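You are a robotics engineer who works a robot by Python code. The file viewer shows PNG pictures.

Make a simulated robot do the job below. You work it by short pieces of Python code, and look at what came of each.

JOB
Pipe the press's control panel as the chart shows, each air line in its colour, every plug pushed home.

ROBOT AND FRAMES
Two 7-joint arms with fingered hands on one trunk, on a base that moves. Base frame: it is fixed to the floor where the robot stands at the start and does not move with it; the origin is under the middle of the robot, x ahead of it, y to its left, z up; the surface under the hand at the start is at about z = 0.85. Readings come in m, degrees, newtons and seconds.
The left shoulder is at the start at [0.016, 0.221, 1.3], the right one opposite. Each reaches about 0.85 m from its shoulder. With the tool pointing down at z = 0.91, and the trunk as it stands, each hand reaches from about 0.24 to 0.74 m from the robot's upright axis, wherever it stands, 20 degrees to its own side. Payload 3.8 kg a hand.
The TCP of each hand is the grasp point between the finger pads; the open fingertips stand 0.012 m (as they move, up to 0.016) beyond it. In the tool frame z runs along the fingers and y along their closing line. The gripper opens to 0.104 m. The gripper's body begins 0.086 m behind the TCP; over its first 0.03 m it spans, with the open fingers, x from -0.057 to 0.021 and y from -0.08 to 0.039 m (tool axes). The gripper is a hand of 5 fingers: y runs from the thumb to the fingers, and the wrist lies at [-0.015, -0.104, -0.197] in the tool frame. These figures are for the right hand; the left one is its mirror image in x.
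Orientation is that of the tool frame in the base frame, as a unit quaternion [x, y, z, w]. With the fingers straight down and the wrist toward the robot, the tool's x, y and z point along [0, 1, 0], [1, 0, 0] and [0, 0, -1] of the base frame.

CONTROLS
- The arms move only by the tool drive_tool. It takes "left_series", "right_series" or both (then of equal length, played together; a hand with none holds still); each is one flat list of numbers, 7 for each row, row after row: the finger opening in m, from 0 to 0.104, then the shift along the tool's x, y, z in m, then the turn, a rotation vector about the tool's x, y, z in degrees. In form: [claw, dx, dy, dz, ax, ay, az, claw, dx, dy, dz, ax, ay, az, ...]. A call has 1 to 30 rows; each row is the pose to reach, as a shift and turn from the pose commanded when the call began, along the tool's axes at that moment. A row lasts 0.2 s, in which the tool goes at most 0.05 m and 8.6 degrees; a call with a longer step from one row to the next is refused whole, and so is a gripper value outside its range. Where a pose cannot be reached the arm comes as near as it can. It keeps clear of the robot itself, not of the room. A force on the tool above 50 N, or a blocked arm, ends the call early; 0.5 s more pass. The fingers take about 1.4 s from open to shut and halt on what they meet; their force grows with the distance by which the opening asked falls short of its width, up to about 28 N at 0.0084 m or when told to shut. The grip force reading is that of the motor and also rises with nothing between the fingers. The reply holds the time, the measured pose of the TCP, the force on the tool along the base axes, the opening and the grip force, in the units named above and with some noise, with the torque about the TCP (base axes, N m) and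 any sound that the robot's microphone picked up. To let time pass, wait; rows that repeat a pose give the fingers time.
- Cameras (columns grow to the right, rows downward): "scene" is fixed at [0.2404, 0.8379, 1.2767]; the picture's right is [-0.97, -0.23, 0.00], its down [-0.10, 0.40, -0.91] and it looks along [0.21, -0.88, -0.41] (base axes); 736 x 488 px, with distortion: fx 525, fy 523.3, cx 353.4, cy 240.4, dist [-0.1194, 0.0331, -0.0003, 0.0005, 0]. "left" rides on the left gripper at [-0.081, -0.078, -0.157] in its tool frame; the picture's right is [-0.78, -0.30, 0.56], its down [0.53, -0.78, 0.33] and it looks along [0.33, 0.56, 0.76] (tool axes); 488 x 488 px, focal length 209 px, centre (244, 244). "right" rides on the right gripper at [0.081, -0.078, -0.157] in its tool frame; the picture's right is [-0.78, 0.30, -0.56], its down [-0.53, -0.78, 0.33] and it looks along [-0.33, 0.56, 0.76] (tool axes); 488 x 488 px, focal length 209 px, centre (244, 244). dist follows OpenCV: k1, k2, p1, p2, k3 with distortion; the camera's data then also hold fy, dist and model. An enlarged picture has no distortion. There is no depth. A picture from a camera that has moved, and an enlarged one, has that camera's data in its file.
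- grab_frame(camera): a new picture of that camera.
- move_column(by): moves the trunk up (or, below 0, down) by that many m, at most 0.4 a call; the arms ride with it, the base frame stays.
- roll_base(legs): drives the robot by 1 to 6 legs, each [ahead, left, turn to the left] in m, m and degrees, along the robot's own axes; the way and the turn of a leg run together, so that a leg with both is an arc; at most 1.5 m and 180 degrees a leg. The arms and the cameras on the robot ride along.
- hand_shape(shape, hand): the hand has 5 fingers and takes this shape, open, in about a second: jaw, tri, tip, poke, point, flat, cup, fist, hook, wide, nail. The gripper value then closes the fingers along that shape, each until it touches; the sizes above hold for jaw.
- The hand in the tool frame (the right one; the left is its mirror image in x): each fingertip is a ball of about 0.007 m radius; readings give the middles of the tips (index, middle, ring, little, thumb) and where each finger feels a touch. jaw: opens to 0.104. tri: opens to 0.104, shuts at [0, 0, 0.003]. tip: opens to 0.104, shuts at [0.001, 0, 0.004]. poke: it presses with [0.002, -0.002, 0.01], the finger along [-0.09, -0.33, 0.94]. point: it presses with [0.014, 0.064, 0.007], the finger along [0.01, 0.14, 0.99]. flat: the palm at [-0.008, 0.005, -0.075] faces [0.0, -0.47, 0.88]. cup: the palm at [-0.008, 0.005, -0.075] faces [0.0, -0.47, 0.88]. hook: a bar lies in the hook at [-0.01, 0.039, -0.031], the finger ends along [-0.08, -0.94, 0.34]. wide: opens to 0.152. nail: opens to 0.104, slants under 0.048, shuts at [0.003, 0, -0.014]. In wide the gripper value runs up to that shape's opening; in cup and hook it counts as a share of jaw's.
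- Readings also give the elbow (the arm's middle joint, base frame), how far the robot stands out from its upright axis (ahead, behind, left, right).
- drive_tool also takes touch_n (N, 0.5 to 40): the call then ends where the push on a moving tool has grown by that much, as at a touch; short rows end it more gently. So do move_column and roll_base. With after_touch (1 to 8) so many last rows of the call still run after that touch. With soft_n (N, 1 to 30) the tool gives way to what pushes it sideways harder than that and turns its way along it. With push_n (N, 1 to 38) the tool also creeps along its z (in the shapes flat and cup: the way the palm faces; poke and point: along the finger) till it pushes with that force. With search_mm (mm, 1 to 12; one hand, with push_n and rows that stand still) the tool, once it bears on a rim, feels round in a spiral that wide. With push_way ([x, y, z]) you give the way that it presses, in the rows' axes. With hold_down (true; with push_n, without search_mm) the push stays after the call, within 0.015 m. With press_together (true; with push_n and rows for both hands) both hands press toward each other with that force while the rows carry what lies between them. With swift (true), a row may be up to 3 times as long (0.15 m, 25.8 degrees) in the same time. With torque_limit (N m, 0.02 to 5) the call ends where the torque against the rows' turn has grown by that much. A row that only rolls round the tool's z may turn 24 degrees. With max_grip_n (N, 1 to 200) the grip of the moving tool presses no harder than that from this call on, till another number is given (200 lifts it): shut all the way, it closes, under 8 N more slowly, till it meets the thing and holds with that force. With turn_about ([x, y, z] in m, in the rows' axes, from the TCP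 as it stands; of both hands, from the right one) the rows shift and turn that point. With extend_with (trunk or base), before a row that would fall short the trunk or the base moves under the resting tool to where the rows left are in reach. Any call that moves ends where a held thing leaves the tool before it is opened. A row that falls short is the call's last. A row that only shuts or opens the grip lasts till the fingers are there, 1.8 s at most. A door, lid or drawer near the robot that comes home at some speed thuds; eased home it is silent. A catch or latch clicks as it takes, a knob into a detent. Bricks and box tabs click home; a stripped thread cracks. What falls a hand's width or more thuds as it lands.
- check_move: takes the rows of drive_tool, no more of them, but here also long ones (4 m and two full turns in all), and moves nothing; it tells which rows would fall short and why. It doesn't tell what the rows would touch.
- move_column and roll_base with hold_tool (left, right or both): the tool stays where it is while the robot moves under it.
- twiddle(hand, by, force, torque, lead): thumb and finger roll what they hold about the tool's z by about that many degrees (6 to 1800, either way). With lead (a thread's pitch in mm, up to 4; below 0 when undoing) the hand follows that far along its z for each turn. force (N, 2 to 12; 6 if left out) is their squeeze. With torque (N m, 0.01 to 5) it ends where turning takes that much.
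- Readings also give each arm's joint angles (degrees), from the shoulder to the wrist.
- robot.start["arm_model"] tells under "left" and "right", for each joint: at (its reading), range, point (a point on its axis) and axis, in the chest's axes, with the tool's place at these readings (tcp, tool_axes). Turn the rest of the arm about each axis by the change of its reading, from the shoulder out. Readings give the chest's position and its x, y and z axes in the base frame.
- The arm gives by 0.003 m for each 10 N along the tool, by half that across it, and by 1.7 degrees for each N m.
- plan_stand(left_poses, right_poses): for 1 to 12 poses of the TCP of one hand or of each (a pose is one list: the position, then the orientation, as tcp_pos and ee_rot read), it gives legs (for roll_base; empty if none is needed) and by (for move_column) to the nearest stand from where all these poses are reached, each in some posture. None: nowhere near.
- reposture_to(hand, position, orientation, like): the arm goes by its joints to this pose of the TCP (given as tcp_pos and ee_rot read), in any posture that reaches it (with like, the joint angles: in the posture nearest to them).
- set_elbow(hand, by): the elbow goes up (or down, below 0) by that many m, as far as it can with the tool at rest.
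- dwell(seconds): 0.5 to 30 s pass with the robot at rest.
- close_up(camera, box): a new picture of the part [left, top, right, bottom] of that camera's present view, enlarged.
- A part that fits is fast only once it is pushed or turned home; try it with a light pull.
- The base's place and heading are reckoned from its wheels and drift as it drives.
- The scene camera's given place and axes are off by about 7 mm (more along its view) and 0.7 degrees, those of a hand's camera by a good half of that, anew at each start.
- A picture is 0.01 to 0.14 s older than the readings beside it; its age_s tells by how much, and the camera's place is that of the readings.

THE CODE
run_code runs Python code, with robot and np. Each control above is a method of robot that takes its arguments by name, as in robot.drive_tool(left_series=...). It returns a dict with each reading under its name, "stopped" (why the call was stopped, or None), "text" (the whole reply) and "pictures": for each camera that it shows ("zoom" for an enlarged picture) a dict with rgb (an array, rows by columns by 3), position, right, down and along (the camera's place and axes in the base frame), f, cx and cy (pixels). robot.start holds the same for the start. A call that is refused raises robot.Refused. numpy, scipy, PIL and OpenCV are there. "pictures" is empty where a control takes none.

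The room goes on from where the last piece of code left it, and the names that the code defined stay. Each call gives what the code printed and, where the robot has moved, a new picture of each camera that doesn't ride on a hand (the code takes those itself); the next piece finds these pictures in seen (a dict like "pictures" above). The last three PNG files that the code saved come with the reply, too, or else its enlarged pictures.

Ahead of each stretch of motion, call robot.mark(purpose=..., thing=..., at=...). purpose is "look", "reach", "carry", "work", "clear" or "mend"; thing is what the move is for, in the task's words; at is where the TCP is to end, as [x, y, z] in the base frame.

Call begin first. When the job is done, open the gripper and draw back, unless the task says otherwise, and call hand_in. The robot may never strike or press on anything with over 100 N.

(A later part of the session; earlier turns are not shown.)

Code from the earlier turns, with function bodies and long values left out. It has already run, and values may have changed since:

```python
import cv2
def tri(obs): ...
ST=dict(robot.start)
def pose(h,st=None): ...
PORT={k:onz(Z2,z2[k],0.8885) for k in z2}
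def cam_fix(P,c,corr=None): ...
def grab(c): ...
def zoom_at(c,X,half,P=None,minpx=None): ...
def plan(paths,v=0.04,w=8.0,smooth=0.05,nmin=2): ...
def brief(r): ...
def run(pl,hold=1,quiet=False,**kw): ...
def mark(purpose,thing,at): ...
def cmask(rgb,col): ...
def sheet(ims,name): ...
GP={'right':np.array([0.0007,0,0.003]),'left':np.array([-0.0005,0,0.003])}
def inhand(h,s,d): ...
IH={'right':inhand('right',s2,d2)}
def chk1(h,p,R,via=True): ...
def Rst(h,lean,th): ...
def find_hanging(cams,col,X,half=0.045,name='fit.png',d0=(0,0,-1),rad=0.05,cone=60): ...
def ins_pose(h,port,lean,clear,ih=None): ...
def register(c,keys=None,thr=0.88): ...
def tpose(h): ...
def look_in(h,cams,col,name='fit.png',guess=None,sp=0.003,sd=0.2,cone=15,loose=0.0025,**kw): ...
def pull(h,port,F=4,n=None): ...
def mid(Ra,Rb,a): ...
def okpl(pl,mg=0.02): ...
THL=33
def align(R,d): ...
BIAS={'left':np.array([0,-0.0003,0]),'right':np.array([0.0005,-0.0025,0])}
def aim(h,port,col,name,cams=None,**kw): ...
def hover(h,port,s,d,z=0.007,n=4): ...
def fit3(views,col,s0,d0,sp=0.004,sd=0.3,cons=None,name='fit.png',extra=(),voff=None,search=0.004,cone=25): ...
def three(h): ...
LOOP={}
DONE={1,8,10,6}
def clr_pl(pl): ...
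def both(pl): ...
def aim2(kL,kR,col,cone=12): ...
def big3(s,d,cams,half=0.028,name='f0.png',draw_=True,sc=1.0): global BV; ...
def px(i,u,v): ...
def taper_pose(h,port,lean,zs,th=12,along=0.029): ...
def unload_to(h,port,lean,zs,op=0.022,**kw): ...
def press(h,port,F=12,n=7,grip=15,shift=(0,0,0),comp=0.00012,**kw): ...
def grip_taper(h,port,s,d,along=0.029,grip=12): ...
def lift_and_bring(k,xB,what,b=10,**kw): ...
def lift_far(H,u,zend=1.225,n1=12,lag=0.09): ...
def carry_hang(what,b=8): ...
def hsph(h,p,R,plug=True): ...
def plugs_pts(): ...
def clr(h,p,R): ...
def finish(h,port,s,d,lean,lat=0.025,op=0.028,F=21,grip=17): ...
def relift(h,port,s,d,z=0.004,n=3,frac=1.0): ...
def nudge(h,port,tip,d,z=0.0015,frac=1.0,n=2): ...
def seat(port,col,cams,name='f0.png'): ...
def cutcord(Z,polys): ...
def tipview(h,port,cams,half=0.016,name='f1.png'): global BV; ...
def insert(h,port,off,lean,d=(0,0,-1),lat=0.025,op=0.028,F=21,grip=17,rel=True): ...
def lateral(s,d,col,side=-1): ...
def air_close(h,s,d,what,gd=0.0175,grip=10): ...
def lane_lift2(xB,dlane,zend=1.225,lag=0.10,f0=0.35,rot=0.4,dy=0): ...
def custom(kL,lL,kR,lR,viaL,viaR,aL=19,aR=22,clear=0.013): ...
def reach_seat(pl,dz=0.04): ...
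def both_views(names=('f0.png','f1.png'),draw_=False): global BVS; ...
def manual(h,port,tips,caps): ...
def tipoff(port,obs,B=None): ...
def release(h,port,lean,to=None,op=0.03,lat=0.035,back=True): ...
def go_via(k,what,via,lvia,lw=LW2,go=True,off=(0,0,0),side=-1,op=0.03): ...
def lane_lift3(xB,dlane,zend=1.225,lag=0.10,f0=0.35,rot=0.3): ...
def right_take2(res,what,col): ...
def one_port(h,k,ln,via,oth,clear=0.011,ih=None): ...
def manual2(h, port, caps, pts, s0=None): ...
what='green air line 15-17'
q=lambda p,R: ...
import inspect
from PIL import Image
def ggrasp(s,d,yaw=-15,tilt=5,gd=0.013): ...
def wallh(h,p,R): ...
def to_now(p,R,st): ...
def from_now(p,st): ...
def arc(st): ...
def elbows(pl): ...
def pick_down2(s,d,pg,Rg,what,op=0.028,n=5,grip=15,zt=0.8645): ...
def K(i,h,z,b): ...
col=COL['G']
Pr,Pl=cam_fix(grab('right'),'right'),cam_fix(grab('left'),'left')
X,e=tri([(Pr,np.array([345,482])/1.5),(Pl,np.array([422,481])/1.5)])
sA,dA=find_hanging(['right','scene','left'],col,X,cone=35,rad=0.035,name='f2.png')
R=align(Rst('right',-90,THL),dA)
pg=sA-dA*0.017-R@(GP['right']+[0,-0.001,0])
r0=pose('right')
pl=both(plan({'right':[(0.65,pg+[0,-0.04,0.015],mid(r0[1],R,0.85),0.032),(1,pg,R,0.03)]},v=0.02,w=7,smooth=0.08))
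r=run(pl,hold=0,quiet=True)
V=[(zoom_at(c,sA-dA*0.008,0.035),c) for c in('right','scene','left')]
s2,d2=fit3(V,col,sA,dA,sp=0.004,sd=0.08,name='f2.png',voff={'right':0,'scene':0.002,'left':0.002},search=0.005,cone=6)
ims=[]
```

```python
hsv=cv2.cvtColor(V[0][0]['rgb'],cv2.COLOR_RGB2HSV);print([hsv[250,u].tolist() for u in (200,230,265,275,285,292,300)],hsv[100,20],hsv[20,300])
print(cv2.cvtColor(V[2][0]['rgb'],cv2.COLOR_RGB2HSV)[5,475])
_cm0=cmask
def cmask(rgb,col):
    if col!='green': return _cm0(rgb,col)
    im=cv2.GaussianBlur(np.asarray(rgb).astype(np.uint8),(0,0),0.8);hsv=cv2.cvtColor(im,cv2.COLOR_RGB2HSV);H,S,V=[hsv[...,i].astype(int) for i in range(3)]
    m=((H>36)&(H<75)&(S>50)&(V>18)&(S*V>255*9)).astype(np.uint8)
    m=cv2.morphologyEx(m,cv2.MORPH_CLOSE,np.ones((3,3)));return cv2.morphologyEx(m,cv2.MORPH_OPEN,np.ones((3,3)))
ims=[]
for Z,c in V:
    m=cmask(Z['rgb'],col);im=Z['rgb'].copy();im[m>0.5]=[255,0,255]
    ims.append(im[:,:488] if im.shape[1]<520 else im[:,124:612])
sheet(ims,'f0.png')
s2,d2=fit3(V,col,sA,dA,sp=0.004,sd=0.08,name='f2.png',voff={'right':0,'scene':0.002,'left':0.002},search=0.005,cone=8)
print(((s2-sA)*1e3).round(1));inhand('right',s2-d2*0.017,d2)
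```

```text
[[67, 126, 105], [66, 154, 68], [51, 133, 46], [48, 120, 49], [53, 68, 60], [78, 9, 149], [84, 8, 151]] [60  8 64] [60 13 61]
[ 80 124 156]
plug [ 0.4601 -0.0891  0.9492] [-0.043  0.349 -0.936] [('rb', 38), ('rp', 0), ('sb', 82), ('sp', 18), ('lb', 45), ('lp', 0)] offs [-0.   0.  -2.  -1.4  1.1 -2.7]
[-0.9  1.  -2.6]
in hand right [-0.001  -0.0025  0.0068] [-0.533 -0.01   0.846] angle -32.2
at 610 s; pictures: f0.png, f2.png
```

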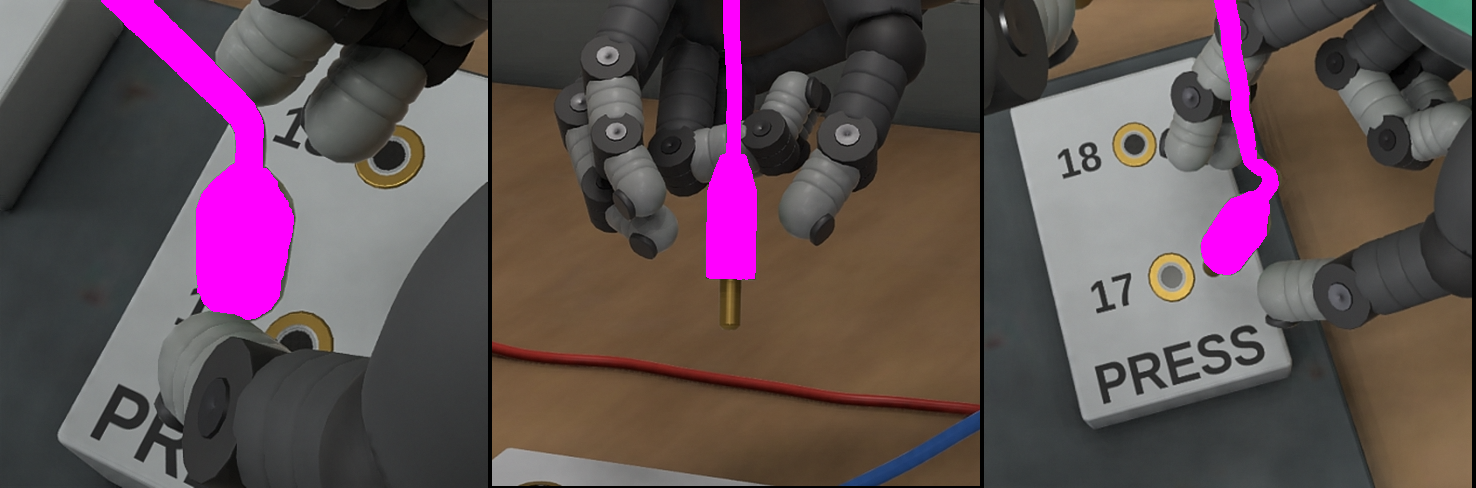

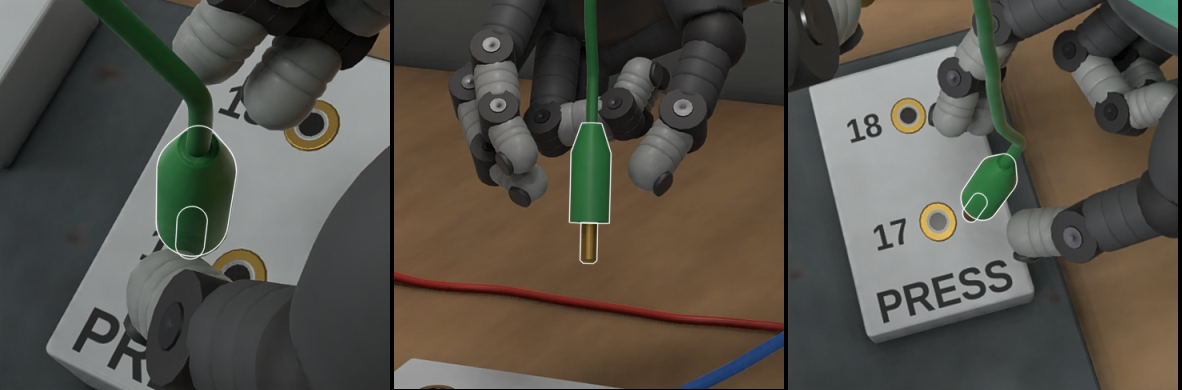

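```python
air_close('right',s2,d2,what+', hanging plug',gd=0.017);print(three('right'))
look_in('right',['right','scene','left'],col,cone=20,name='f0.png');look_in('left',['left','right'],col,cone=25,name='f1.png')
```

```text
correct mm [-1.5  1.5 -1.7]
t 611.7 stopped: None
  left [0.4605, -0.0615, 1.2306] F [-0.7, 0.4, -0.4] T [0.06, -0.01, 0.04] open 0.0053 6.9 q [83.6, 10.2, -68.0, 97.2, 52.3, -82.0, 85.3] elb [0.3125, 0.3481, 1.2831]
  right [0.4615, -0.0984, 0.9683] F [-0.4, 0.5, 0.4] T [-0.02, -0.01, 0.03] open 0.0076 9.6 q [-0.1, 25.9, 5.1, 99.3, 74.4, -62.0, 8.9] elb [0.0345, -0.2408, 1.0512]
  extra {'left_mean force': [0.06, 0.19, -0.08], 'left_touch': [[-0.007, 0.0062, 0.0027], [0.0038, 0.0027, 0.0065], None, None, [-0.0023, -0.0067, 0.0027]], 'right_mean force': [-0.04, 0.14, 0.09], 'right_touch': [[0.0048, 0.0045, 0.002], [-0.0059, 0.0053, 0.0052], None, None, [-0.0001, -0.007, 0.0024]], "right joints allow a turn about the tool's z of": [180.0, -110.0]}
True
plug [ 0.4594 -0.0882  0.9515] [-0.118  0.475 -0.872] [('rb', 28), ('rp', 0), ('sb', 52), ('sp', 17), ('lb', 37), ('lp', 0)] offs [-0.   0.  -2.2  0.1  0.6 -2.4]
  in hand right [-0.0073 -0.0015  0.0183] [-0.409 -0.086  0.908] angle -24.3 touch along/radial [(np.float64(-20.3), np.float64(6.1)), (np.float64(-13.0), np.float64(7.0)), (np.float64(-16.9), np.float64(7.0))]
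plug [ 0.4592 -0.0699  1.2122] [-0.048 -0.158 -0.986] [('lb', 35), ('lp', 3)] offs [ 0. -0.]
  in hand left [ 0.0002 -0.0006  0.0202] [ 0.275 -0.031  0.961] angle 16.0 touch along/radial [(np.float64(-19.0), np.float64(6.5)), (np.float64(-12.3), np.float64(7.8)), (np.float64(-17.3), np.float64(7.1))]
at 612 s; pictures: scene, f0.png, f1.png
```

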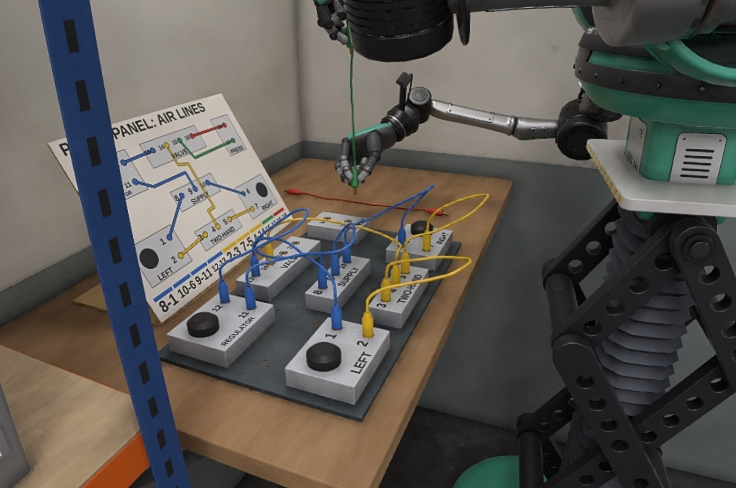

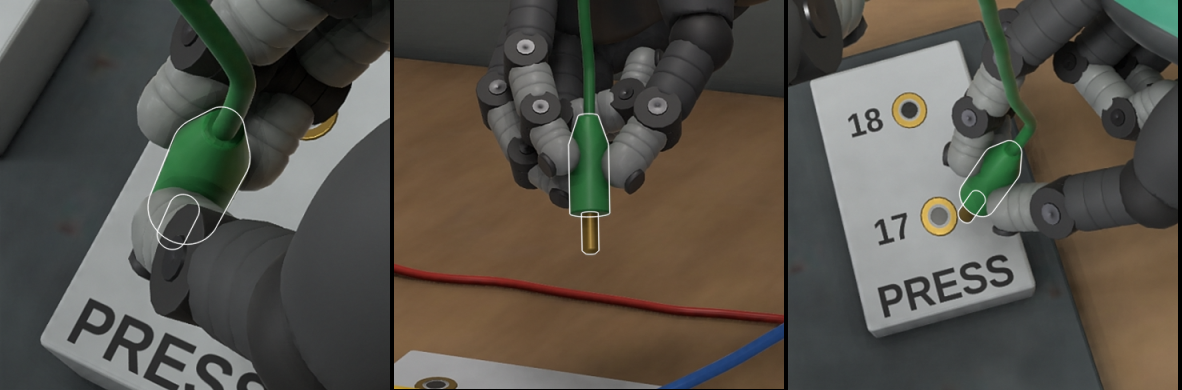

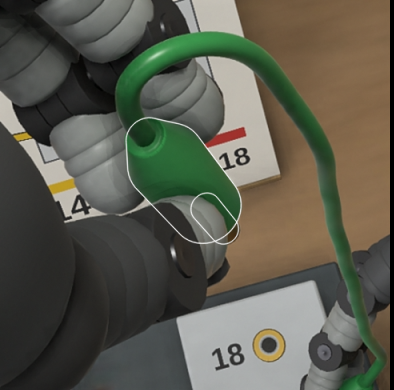

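```python
for ln in (20,30,40,50,60,70,80,95):
    o=[]
    for cl in (0.013,-0.014):
        p,R=ins_pose('left',15,ln,cl);o.append(clr('left',p,R))
    print('L',ln,o,chk1('left',p,R)[:60])
for ln in (-60,-75,-90,-105):
    p,R=ins_pose('right',17,ln,-0.014);print('R',ln,clr('right',p,R),chk1('right',p,R)[:60])
print(BIAS,list(LOOP))
```

```text
L 20 [(0.004, 16, [0.545, 0.122, 0.942], 'plugs 0.021'), (-0.007, 17, [0.548, 0.123, 0.939], 'plugs 0.006')] every row is in reach
L 30 [(0.003, 16, [0.542, 0.12, 0.945], 'plugs 0.022'), (-0.007, 17, [0.548, 0.123, 0.939], 'plugs 0.007')] every row is in reach
L 40 [(0.001, 17, [0.533, 0.117, 0.951], 'plugs 0.023'), (-0.004, 17, [0.545, 0.122, 0.942], 'plugs 0.010')] every row is in reach
L 50 [(-0.001, 17, [0.529, 0.116, 0.953], 'plugs 0.024'), (-0.0, 17, [0.538, 0.119, 0.948], 'plugs 0.014')] every row is in reach
L 60 [(-0.003, 17, [0.524, 0.114, 0.955], 'plugs 0.026'), (-0.006, 1, [0.509, 0.15, 0.99], 'plugs 0.018')] every row is in reach
L 70 [(-0.004, 17, [0.519, 0.112, 0.957], 'plugs 0.024'), (-0.011, 1, [0.504, 0.15, 0.992], 'plugs 0.019')] every row is in reach
L 80 [(-0.003, 17, [0.514, 0.11, 0.959], 'plugs 0.022'), (-0.015, 1, [0.499, 0.151, 0.994], 'plugs 0.015')] every row is in reach
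L 95 [(-0.001, 2, [0.514, 0.151, 0.987], 'plugs 0.019'), (-0.016, 2, [0.52, 0.152, 0.983], 'plugs 0.009')] every row is in reach
R -60 (0.136, 7, [0.355, 0.014, 0.922], 'plugs 0.131') every row is in reach
R -75 (0.131, 16, [0.355, 0.014, 0.922], 'plugs 0.127') every row is in reach
R -90 (0.118, 5, [0.323, 0.03, 0.984], 'plugs 0.121') every row is in reach
R -105 (0.104, 5, [0.32, 0.032, 0.987], 'plugs 0.112') every row is in reach
{'left': array([ 0.    , -0.0003,  0.    ]), 'right': array([ 0.0005, -0.0025,  0.    ])} [(1, 8), (10, 6), (11, 9), (12, 13), (2, 3), (5, 7), (4, 14)]
at 612 s; pictures: scene
```

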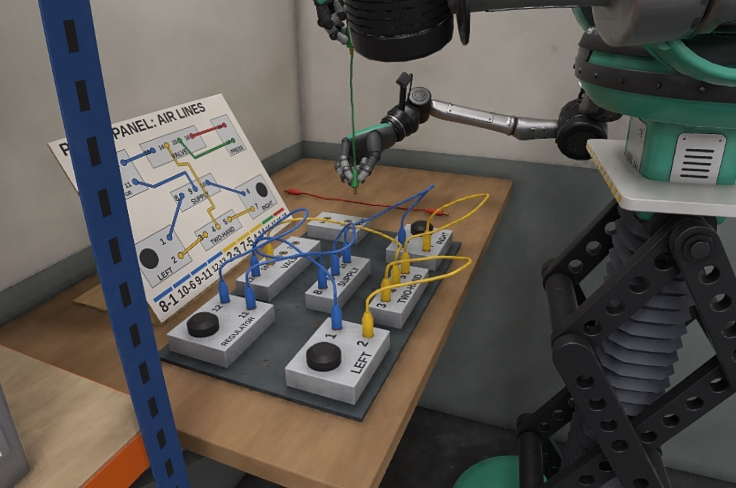

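```python
pl,P_=custom(15,50,17,-85,[(0.45,(0.525,0.03,1.13),0.7,True),(0.78,np.array([0.004,-0.006,0.065]),1.0,False)],[(0.5,(0.467,-0.095,0.968),0.6,True),(0.8,np.array([0,-0.002,0.018]),1.0,False)],aL=16,aR=23)
if okpl(pl) and reach_seat(pl,0.03):
    IH.update(P_);mark('carry',what,pl['left'][0][-1][0]);r=run(pl,hold=2)
    if not r['stopped']: (sL,dL),(sR,dR)=aim2(15,17,col,15)
```

```text
span [0.257 0.257 0.18 ]
left [0.256, 0.232, 0.206, 0.182, 0.159, 0.133, 0.107, 0.082, 0.059, 0.041, 0.018, 0.004, -0.002] (-0.002, 17, [0.529, 0.116, 0.953], 'plugs 0.024')
right [0.138, 0.139, 0.141, 0.142, 0.144, 0.143, 0.141, 0.138, 0.135, 0.132, 0.129, 0.127, 0.126] (0.126, 16, [0.355, 0.014, 0.922], 'plugs 0.126')
gap (0.127, 0, 10, 8) steps {'left': (np.float64(0.032), np.float64(5.3)), 'right': (np.float64(0.009), np.float64(3.4))}
13 rows: every row is in reach
8 rows: every row is in reach
t 614.8 stopped: None
  left [0.5541, 0.0902, 0.933] F [0.4, 0.8, 0.4] T [0.02, -0.03, -0.01] open 0.0046 6.8 q [57.4, 24.7, -71.6, 70.7, 75.4, -42.4, 2.0] elb [0.2598, 0.4187, 1.1678]
  right [0.4726, -0.0752, 0.9309] F [-0.2, -0.6, -0.2] T [-0.04, 0.02, -0.02] open 0.0049 10.4 q [3.7, 28.9, -10.0, 107.0, 41.9, -59.8, 16.3] elb [0.0503, -0.2479, 1.0572]
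  extra {'left_mean force': [-0.07, 0.03, -0.8], 'left_touch': [[-0.0063, 0.0061, 0.0027], [0.0035, 0.0031, 0.0049], None, None, [-0.0016, -0.0064, 0.0025]], 'right_mean force': [-0.31, 0.06, -0.09], 'right_touch': [[0.0064, 0.0037, 0.0029], [-0.0049, 0.0053, 0.0066], None, None, [-0.0001, -0.0071, 0.0032]], "left joints allow a turn about the tool's z of": [50.0, -110.0], "right joints allow a turn about the tool's z of": [100.0, -180.0]}
left ports [15, 17, 18] max err mm 0.04 tcp true-read mm [ 1.5  1.8 -0.2]
right ports [15, 16] max err mm 0.07 tcp true-read mm [ 1.3 -1.6  0.7]
plug [0.5514 0.0845 0.9103] [-0.067 -0.088 -0.994] [('lb', 38), ('lp', 0), ('rb', 65), ('rp', 7), ('sb', 21), ('sp', 8)] offs [ 0.  -0.  -0.   0.1 -0.1  0.1]
  in hand left [-0.0019  0.0005  0.0239] [ 0.169 -0.041  0.985] angle 9.7 touch along/radial [(np.float64(-21.9), np.float64(4.8)), (np.float64(-18.0), np.float64(8.7)), (np.float64(-20.8), np.float64(8.7))]
  tip-port mm [ 2.3  0.4 11.6] tilt 6.3
plug [ 0.4739 -0.0747  0.9107] [-0.022  0.002 -1.   ] [('rb', 31), ('lb', 49), ('lp', 0), ('sb', 50), ('sp', 10)] offs [-0.   0.  -0.1 -0.3 -0.3  0. ]
  in hand right [-0.0061 -0.0006  0.0201] [-0.381 -0.06   0.922] angle -22.5 touch along/radial [(np.float64(-20.9), np.float64(5.8)), (np.float64(-13.3), np.float64(6.5)), (np.float64(-17.5), np.float64(7.6))]
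  tip-port mm [ 0.   1.4 11.9] tilt 1.3
at 615 s; pictures: scene, f0.png, f1.png
```

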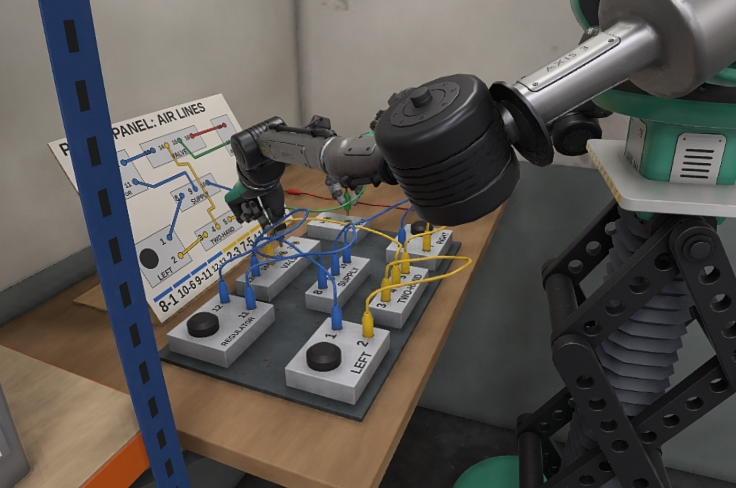

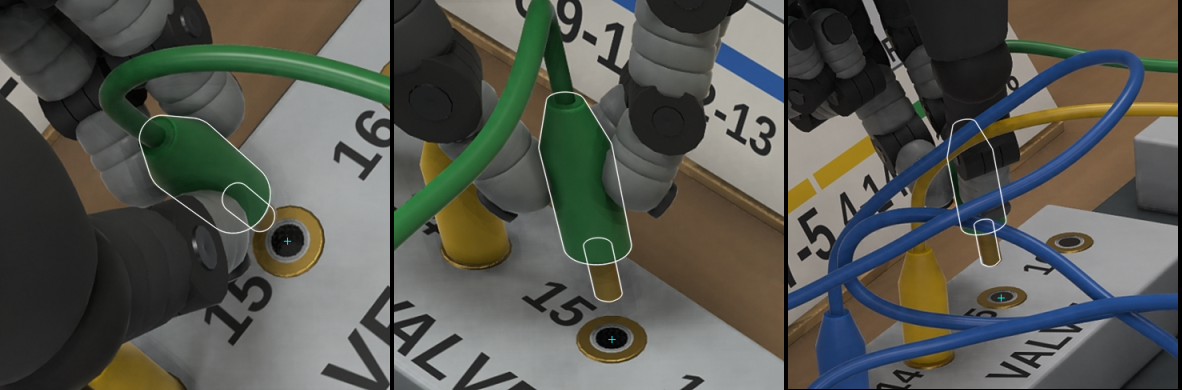

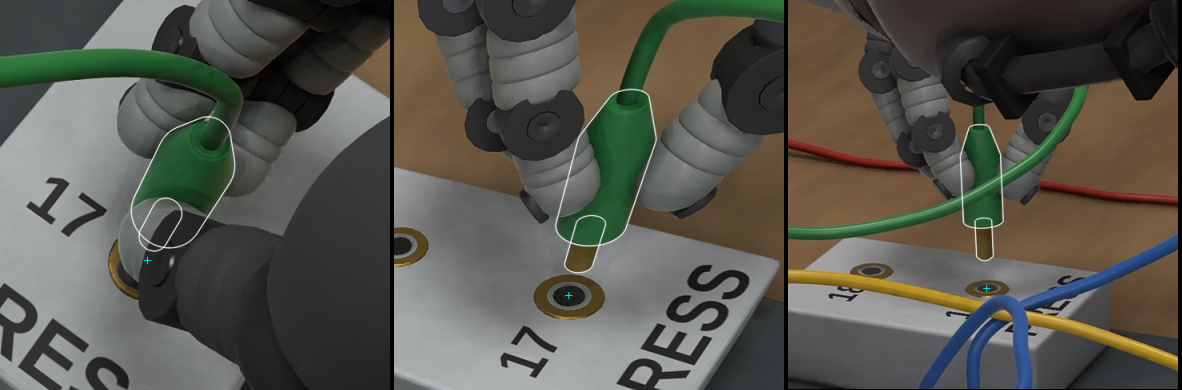

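```python
pl={'left':hover('left',15,sL,dL,z=0.003,n=3),'right':hover('right',17,sR,dR,z=0.003,n=3)}
mark('carry',what,pl['left'][0][-1][0]);r=run(pl,hold=1,quiet=True);print(r['stopped'],r.get('left_touch'),r['left_opening'],r['left_force'])
(sL,dL),(sR,dR)=aim2(15,17,col,8)
tipview('left',15,['right','scene','left'],name='f2.png')
```

```text
None [[-0.0058, 0.0064, 0.0024], [0.0041, 0.0035, 0.0046], None, None, [-0.0024, -0.0066, 0.0029]] 0.0046 [-0.3, -0.2, -0.6]
left ports [16, 18] max err mm 0.04 tcp true-read mm [ 1.8  2.1 -0.2]
right ports [16] max err mm 0.01 tcp true-read mm [ 1.2 -2.1  0. ]
plug [0.5456 0.0827 0.9015] [-0.016 -0.006 -1.   ] [('lb', 39), ('lp', 0), ('rb', 59), ('rp', 4), ('sb', 27), ('sp', 0)] offs [-0.  -0.   0.1 -0.1  0.1  0.2]
  in hand left [-0.0023  0.0012  0.0229] [ 0.157 -0.044  0.987] angle 9.0 touch along/radial [(np.float64(-21.0), np.float64(4.3)), (np.float64(-17.2), np.float64(9.3)), (np.float64(-19.5), np.float64(9.1))]
  tip-port mm [-2.8 -0.3  2.7] tilt 1.0
plug [ 0.4747 -0.0748  0.9025] [-0.003  0.007 -1.   ] [('rb', 31), ('lb', 48), ('lp', 2), ('sb', 53), ('sp', 2)] offs [-0.   0.  -0.1 -0.1 -0.2 -0. ]
  in hand right [-0.0045 -0.0004  0.0202] [-0.38  -0.063  0.923] angle -22.4 touch along/radial [(np.float64(-20.1), np.float64(4.6)), (np.float64(-13.7), np.float64(7.1)), (np.float64(-17.6), np.float64(8.6))]
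  tip-port mm [1.1 1.3 3.7] tilt 0.4
right hole px 213 269 px/mm 12.3 elev 44
scene hole px 736 265 px/mm 8.2 elev 26
left hole px 1279 239 px/mm 14.8 elev 63
at 616 s; pictures: scene, f0.png, f1.png, f2.png
```

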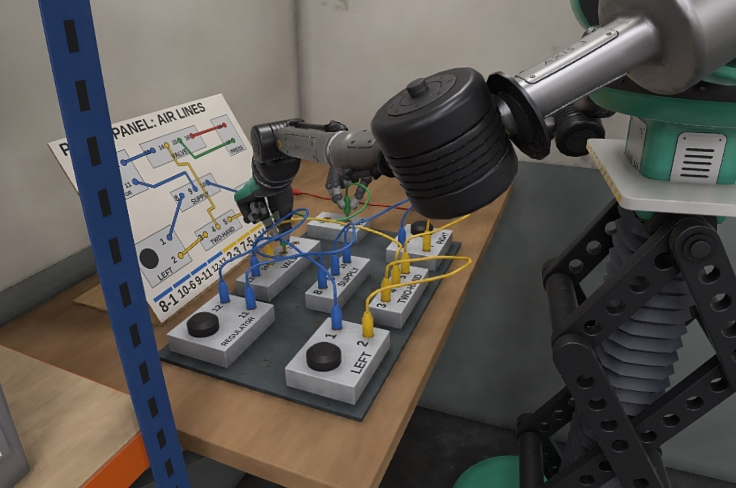

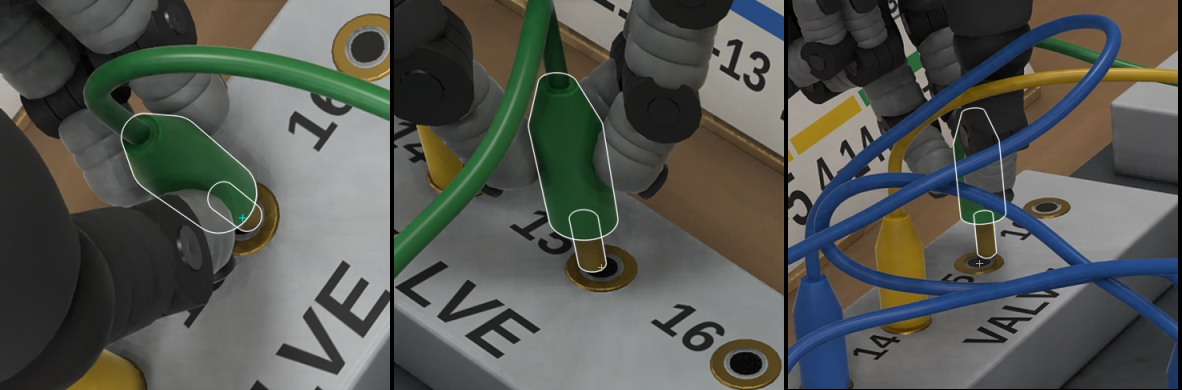

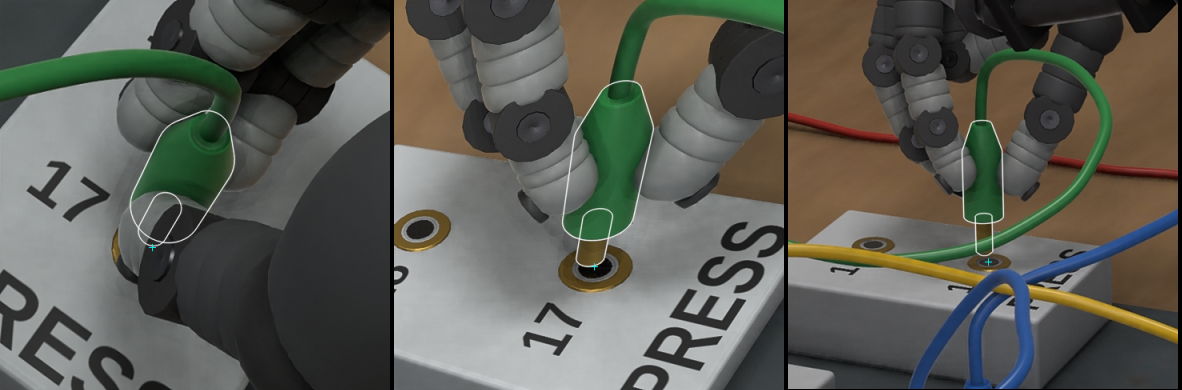

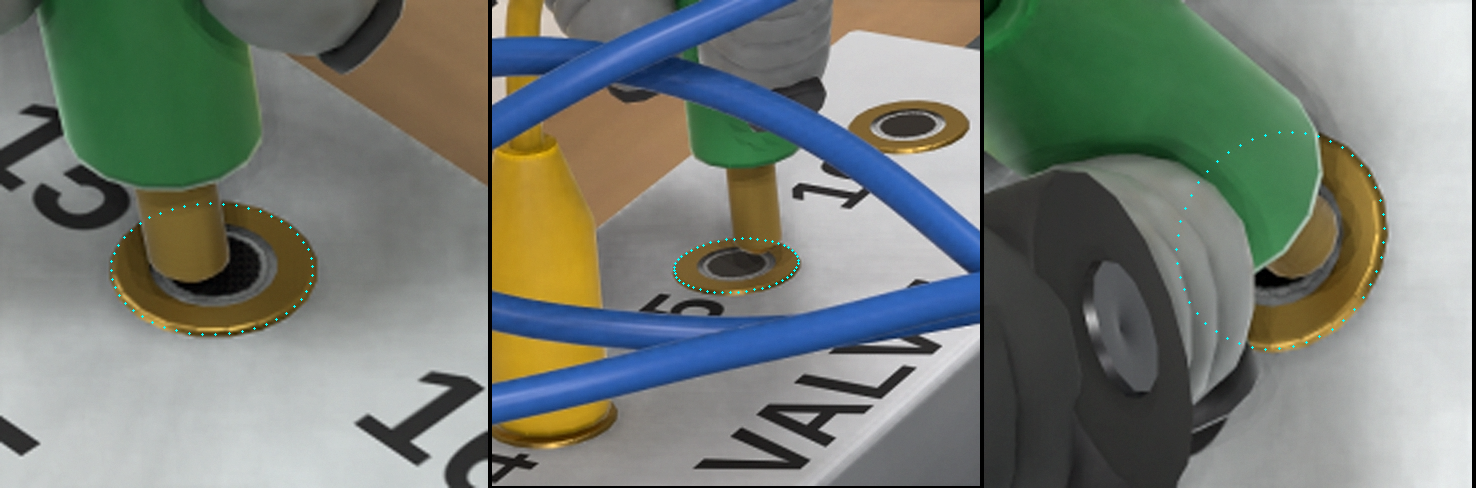

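```python
o=tipoff(15,[(0,(187,256),(214,269)),(1,(757,243),(736,264))])
o=(o+ (sL+dL*0.014-PORT[15])*1e3)/2;print(o)
ok=insert('left',15,o,50,d=dL*0.5+np.array([0,0,-0.5]),op=0.024,rel=False)
print(ok);brief(ST)
```

```text
port 15 tip mm [-2.8  0.   3.3] err [0.23 0.23]
[-2.7646 -0.1257  2.9881]
   above seat mm 11.2
   F [1.4, 0.8, -1.3] stop True
   above seat mm -1.4
   F [-2.0, 4.5, 16.6] None [[-0.007, 0.0076, 0.0038], [0.0047, 0.0008, 0.0011], None, None, [-0.0006, -0.0037, 0.0023]] 0.0055
NO SNAP
False
t 620.1 stopped: None
  left [0.5457, 0.0865, 0.9055] F [-2.0, 4.5, 16.6] T [-0.08, 0.02, -0.01] open 0.0055 16.7 q [57.2, 23.8, -76.4, 71.8, 64.9, -38.9, 9.0] elb [0.257, 0.4164, 1.167]
  right [0.4711, -0.0749, 0.9244] F [-0.5, -0.9, -0.3] T [0.01, 0.04, 0.04] open 0.0063 10.4 q [2.6, 28.6, -10.0, 106.0, 42.1, -56.9, 14.8] elb [0.046, -0.247, 1.0545]
  extra {"left joints allow a turn about the tool's z of": [50.0, -110.0], "right joints allow a turn about the tool's z of": [100.0, -180.0], 'stopped in row 7 (right hand)': "the force on the tool changed by as much as was asked; the commanded pose now lies on the row's line, as far along as the tool got", 'left_mean force': [-0.07, 0.03, -0.8], 'right_mean force': [-0.31, 0.06, -0.09], 'heard': 'snap', 'stopped in row 20 (right hand)': 'the held thing left the tool; the commanded pose is now the measured one', 'stopped in row 12 (right hand)': "the force on the tool changed by as much as was asked; the commanded pose now lies on the row's line, as far along as the tool got", 'stopped in row 11 (right hand)': 'the held thing left the tool; the commanded pose is now the measured one', 'stopped in row 10 (left hand)': "the force on the tool changed by as much as was asked; the commanded pose now lies on the row's line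, as far along as the tool got", 'stopped in row 6 (right hand)': "the force on the tool changed by as much as was asked; the commanded pose now lies on the row's line, as far along as the tool got", 'stopped in row 13 (right hand)': 'the held thing left the tool; the commanded pose is now the measured one', 'stopped in row 7 (left hand)': "the force on the tool changed by as much as was asked; the commanded pose now lies on the row's line, as far along as the tool got", 'stopped in row 15 (right hand)': 'the held thing left the tool; the commanded pose is now the measured one', 'left_touch': [[-0.007, 0.0076, 0.0038], [0.0047, 0.0008, 0.0011], None, None, [-0.0006, -0.0037, 0.0023]], 'right_touch': [[0.006, 0.0034, 0.0017], [-0.006, 0.0053, 0.0063], None, None, [-0.0001, -0.0071, 0.0029]]}
at 620 s; pictures: scene
```

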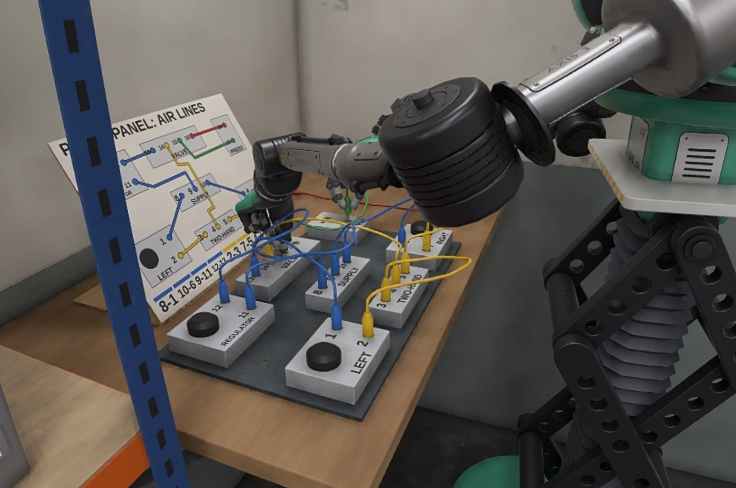

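```python
register('left');register('right')
big3(PORT[15]+[0,0,0.004],np.array([0,0,-1.]),['right','scene','left'],draw_=False,name='f0.png')
look_in('left',['left','right','scene'],col,guess=(tpose('left')[1].T@(PORT[15]+[0,0,0.003]-tpose('left')[0]),tpose('left')[1].T@np.array([0,0,-1.])),cone=12,name='f1.png')
```

```text
left ports [16, 18] max err mm 0.03 tcp true-read mm [ 0.9  2.  -0.6]
right ports [16] max err mm 0.01 tcp true-read mm [ 0.5 -1.2 -0.1]
plug [0.5483 0.0825 0.8886] [-0.03   0.051 -0.998] [('lb', 42), ('lp', 0), ('rb', 40), ('rp', 0), ('sb', 19), ('sp', 1)] offs [ 0.  -0.   0.2 -0.1  0.1  0.2]
  in hand left [-0.0007  0.0042  0.0168] [ 0.184 -0.109  0.977] angle 10.7 touch along/radial [(np.float64(-14.2), np.float64(4.2)), (np.float64(-14.0), np.float64(9.6)), (np.float64(-13.3), np.float64(9.8))]
at 620 s; pictures: f0.png, f1.png
```

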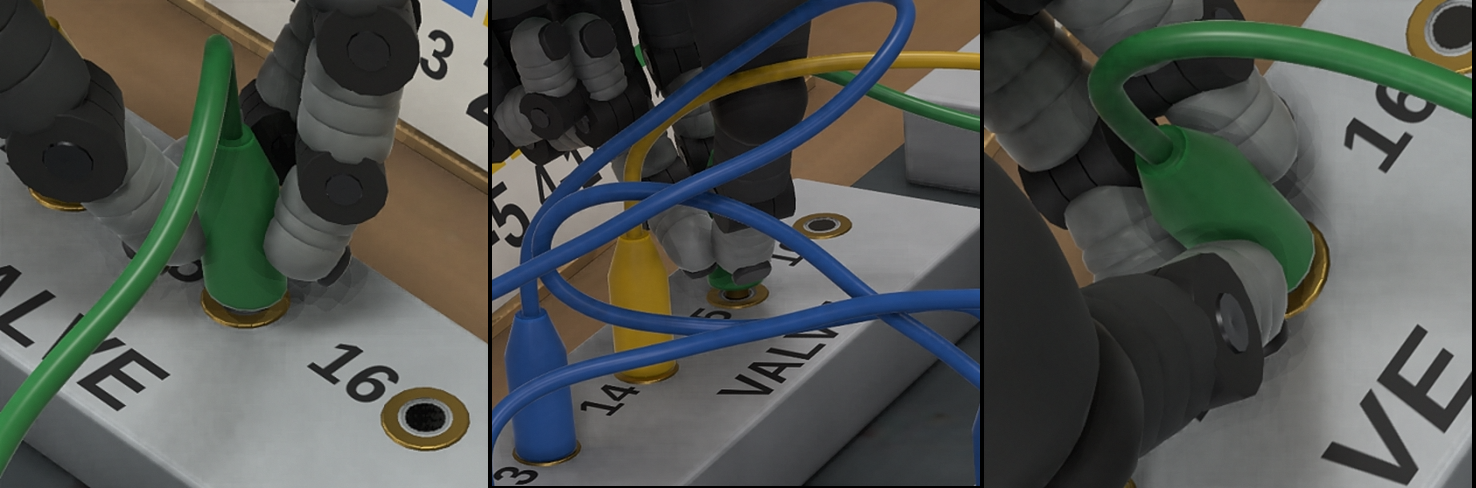

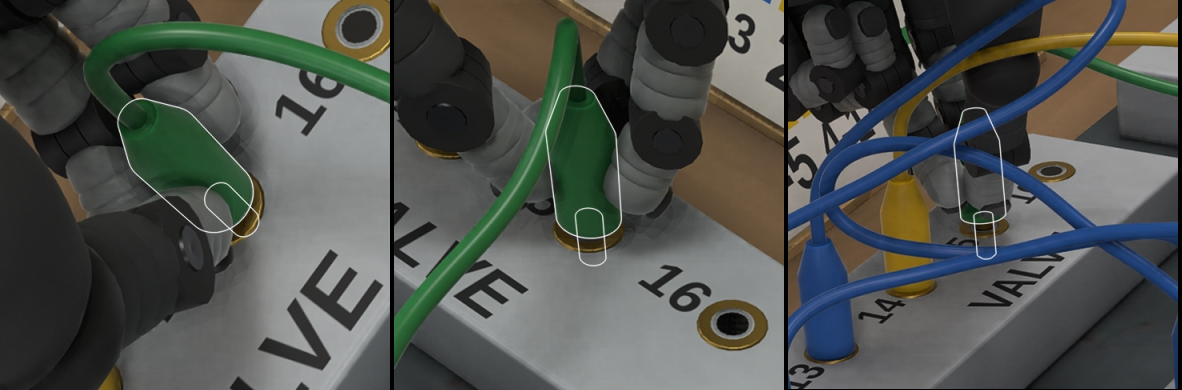

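```python
pt,Rt,_=taper_pose('left',15,50,PORT[15][2]+0.0042,th=14,along=0.0275);print(clr('left',pt,Rt))
r=unload_to('left',15,50,PORT[15][2]+0.0042,th=14,op=0.022,along=0.0275)
register('left');register('right')
V=[(zoom_at(c,PORT[15]+[0,0,0.016],0.03),c) for c in ('left','right','scene')]
s,d=fit3(V,col,PORT[15]+[0,0,0.004],[0,0,-1.],sp=0.002,sd=0.08,search=0.002,cone=8,name='f1.png',voff={'left':0,'right':0.0004,'scene':0.0004},cons=lambda s,d:(s-PORT[15])[:2]/0.0006)
```

```text
(-0.006, 17, [0.529, 0.116, 0.953], 'plugs 0.024')
(0.135, 0, 8, 8)
t 621.7 stopped: None
  left [0.5462, 0.0817, 0.9144] F [0.4, -0.2, -0.7] T [-0.03, 0.0, 0.03] open 0.0248 0.1 q [58.4, 21.9, -74.5, 68.4, 72.5, -43.7, 4.8] elb [0.2639, 0.4084, 1.1682]
  right [0.4729, -0.0743, 0.9232] F [-0.8, -1.0, 0.1] T [0.02, -0.01, 0.03] open 0.0063 9.8 q [2.6, 28.6, -10.0, 106.0, 42.1, -57.0, 14.8] elb [0.0478, -0.2497, 1.056]
  extra {'right_touch': [[0.006, 0.0039, 0.0023], [-0.0068, 0.0048, 0.0055], None, None, [-0.0007, -0.0067, 0.0037]], "left joints allow a turn about the tool's z of": [40.0, -110.0], "right joints allow a turn about the tool's z of": [100.0, -180.0]}
left ports [16, 18] max err mm 0.03 tcp true-read mm [ 0.6  0.4 -0.6]
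right ports [16] max err mm 0.00 tcp true-read mm [ 0.4 -0.6  0. ]
plug [0.5481 0.0826 0.8882] [ 0.007  0.031 -0.999] [('lb', 34), ('rb', 61), ('rp', 0), ('sb', 43), ('sp', 0)] offs [ 0.  -0.  -0.  -0.2  0.   0.1]
at 622 s; pictures: scene, f1.png
```

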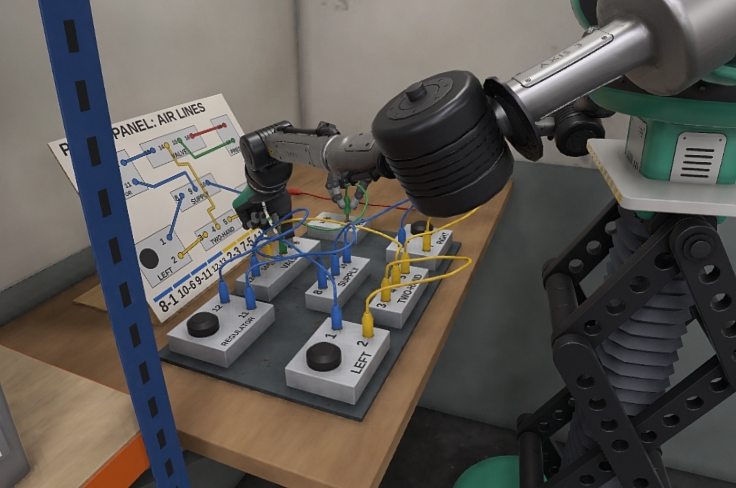

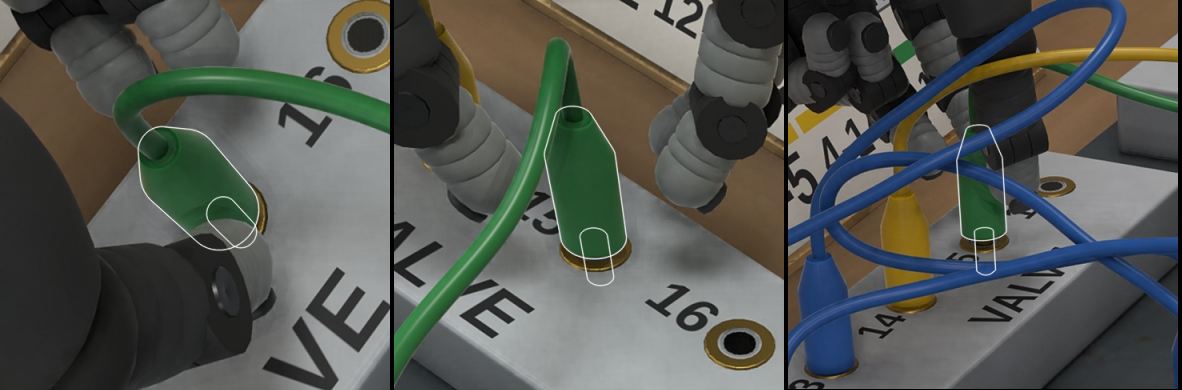

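```python
r=grip_taper('left',15,s,d,along=0.027,grip=11)
if three('left'):
    r=press('left',15,F=22,n=9,grip=18,comp=0.0001);print(r.get('heard'))
    if 'snap' in str(r.get('heard')):
        r=pull('left',15)
```

```text
shift mm [1.2 0.6 1.3]
t 623.8 stopped: None
  left [0.5478, 0.0818, 0.9152] F [-0.4, 0.4, -0.7] T [0.0, -0.03, 0.0] open 0.0071 7.7 q [58.5, 21.7, -74.4, 68.0, 72.7, -43.8, 4.4] elb [0.2622, 0.4065, 1.168]
  right [0.473, -0.0743, 0.923] F [-0.4, 0.5, 0.3] T [0.0, -0.04, -0.03] open 0.0063 11.1 q [2.6, 28.6, -10.0, 106.0, 42.1, -57.0, 14.8] elb [0.049, -0.2458, 1.0575]
  extra {'left_mean force': [-0.29, 0.04, 0.04], 'left_touch': [[-0.0051, 0.0023, 0.0024], [0.0064, 0.0041, 0.0062], None, None, [0.0014, -0.009, 0.0024]], 'right_mean force': [-0.3, 0.07, 0.0], 'right_touch': [[0.0059, 0.0039, 0.002], [-0.0057, 0.0045, 0.0056], None, None, [-0.0002, -0.0073, 0.0028]], "left joints allow a turn about the tool's z of": [40.0, -110.0], "right joints allow a turn about the tool's z of": [100.0, -180.0]}
t 625.8 stopped: None
  left [0.5463, 0.0821, 0.9062] F [-3.0, 2.3, 19.0] T [0.07, -0.07, -0.06] open 0.0071 17.6 q [57.3, 20.9, -74.0, 66.2, 73.0, -42.2, 2.5] elb [0.2656, 0.4044, 1.163]
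  right [0.4709, -0.0741, 0.9245] F [-0.3, -1.0, 0.7] T [0.02, 0.0, 0.0] open 0.0058 10.8 q [2.6, 28.6, -10.0, 106.0, 42.1, -56.9, 14.8] elb [0.0448, -0.248, 1.0572]
  extra {'left_mean force': [-3.41, 1.85, 19.22], 'left_touch': [[-0.0036, 0.0027, 0.0019], [0.007, 0.0037, 0.0073], None, None, [-0.0002, -0.0076, 0.0018]], 'right_mean force': [-0.36, -0.09, -0.01], 'right_touch': [[0.0069, 0.0037, 0.0017], [-0.0056, 0.0053, 0.0052], None, None, [0.0007, -0.0074, 0.0033]], "left joints allow a turn about the tool's z of": [40.0, -100.0], 'heard': 'snap'}
   above seat mm -5.6
snap
pull: F [1.2, -1.1, -3.0] rose mm 7.1 stopped None None
at 628 s; pictures: scene
```

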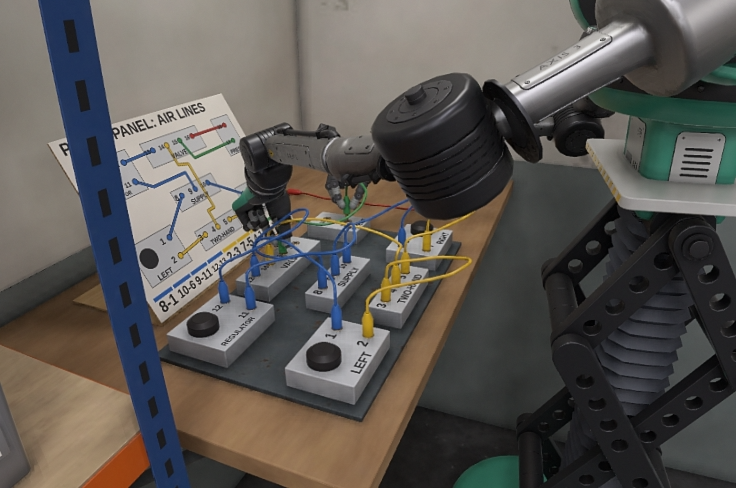

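```python
r=release('left',15,50,lat=0.018,op=0.024);DONE.add(15);print(r['stopped'],r['left_tcp_pos'],r['left_force'])
register('left');register('right')
seat(15,col,['right','scene'],name='f0.png')
sR,dR=aim('right',17,col,'f1.png',cone=6)
tipview('right',17,['left','scene'],name='f2.png')
```

```text
None [0.5568, 0.0959, 0.9555] [0.2, 0.9, -0.2]
left ports [16, 18] max err mm 0.03 tcp true-read mm [1.4 1.3 1. ]
right ports [16] max err mm 0.00 tcp true-read mm [ 0.4 -0.3  0.1]
plug [0.5485 0.0832 0.8875] [-0.033 -0.021 -0.999] [('rb', 64), ('rp', 0), ('sb', 57), ('sp', 0)] offs [ 0.  -0.1 -0.   0.1]
port 15 shoulder above ring mm 2.7
plug [ 0.4746 -0.0744  0.9022] [-0.017  0.064 -0.998] [('rb', 33), ('lb', 46), ('lp', 1), ('sb', 27), ('sp', 0)] offs [ 0.   0.  -0.2 -0.1 -0.2  0. ]
  in hand right [-0.0081  0.0007  0.0204] [-0.326 -0.072  0.942] angle -19.1 touch along/radial [(np.float64(-22.2), np.float64(7.4)), (np.float64(-14.3), np.float64(4.4)), (np.float64(-18.5), np.float64(9.6))]
  tip-port mm [0.8 2.5 3.4] tilt 3.8
left hole px 263 270 px/mm 12.1 elev 51
scene hole px 737 264 px/mm 7.2 elev 23
at 630 s; pictures: scene, f0.png, f1.png, f2.png
```

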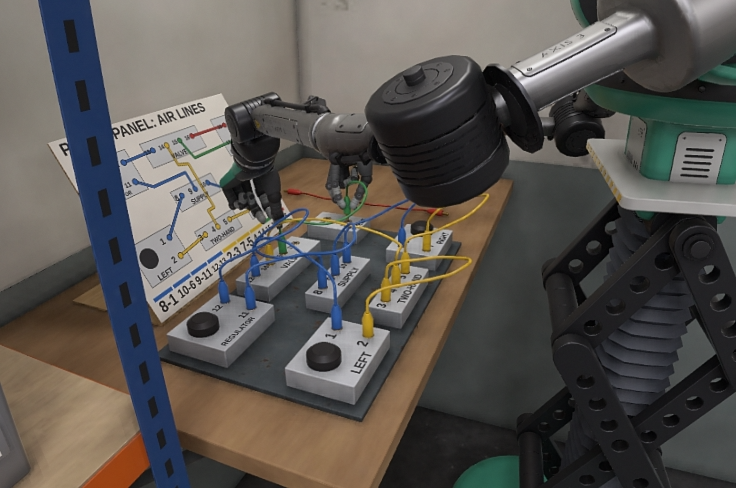

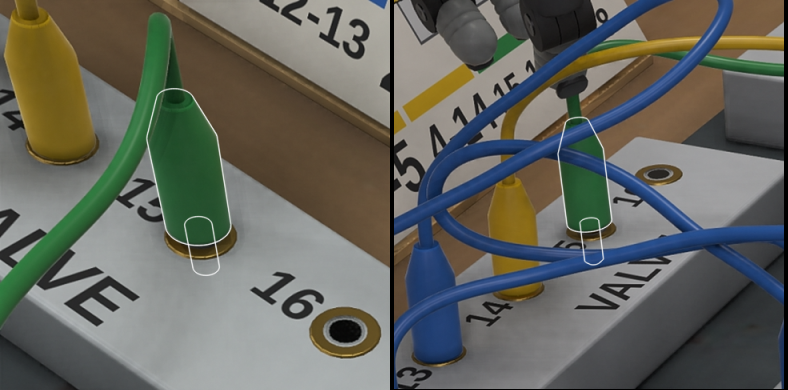

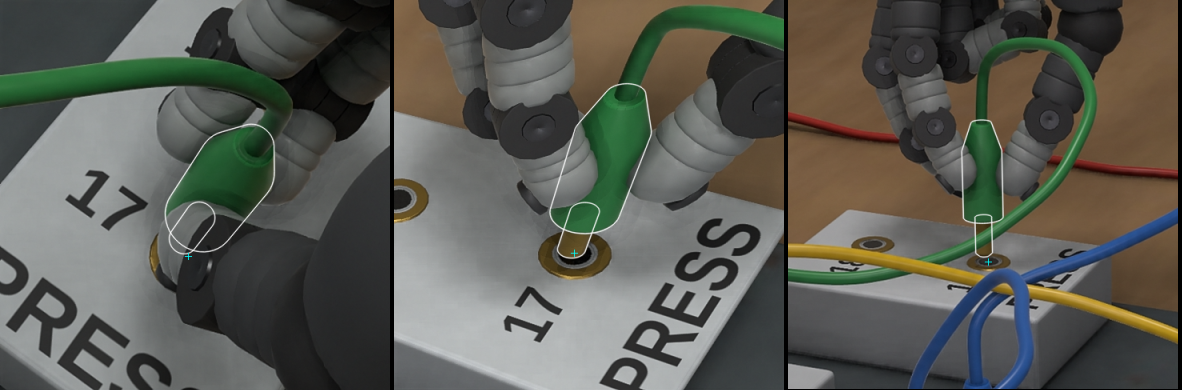

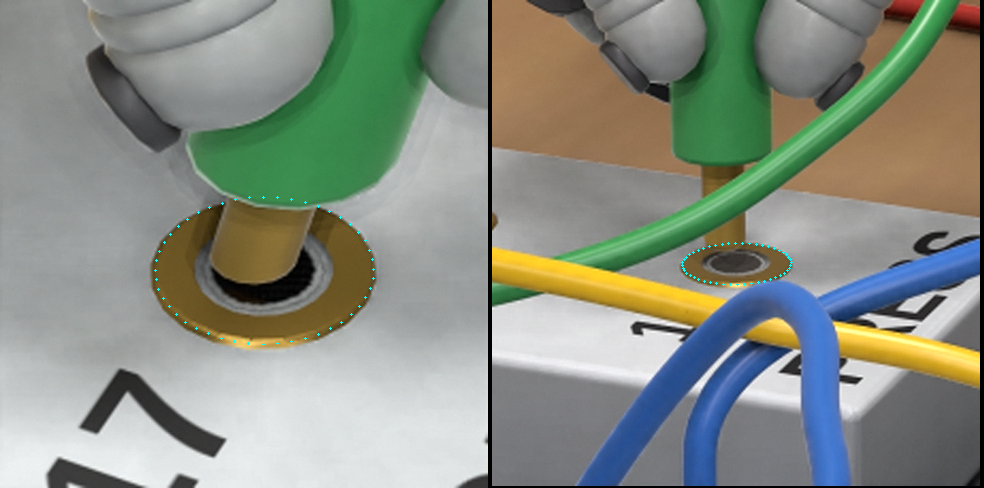

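```python
keepBV=list(BV)
ims=[]
for c,k in (('right',15),('scene',15),('right',14),('scene',14)):
    Z=zoom_at(c,PORT[k]+[0,0,0.004],0.014,minpx=10);im=Z['rgb'];im=im if im.shape[1]<520 else im[:,124:612]
    ims.append(cv2.resize(np.clip(im.astype(float)*1.4,0,255).astype(np.uint8),(366,366)))
Image.fromarray(np.hstack(ims)).save('f0.png')
```

```text
at 630 s; pictures: f0.png
```

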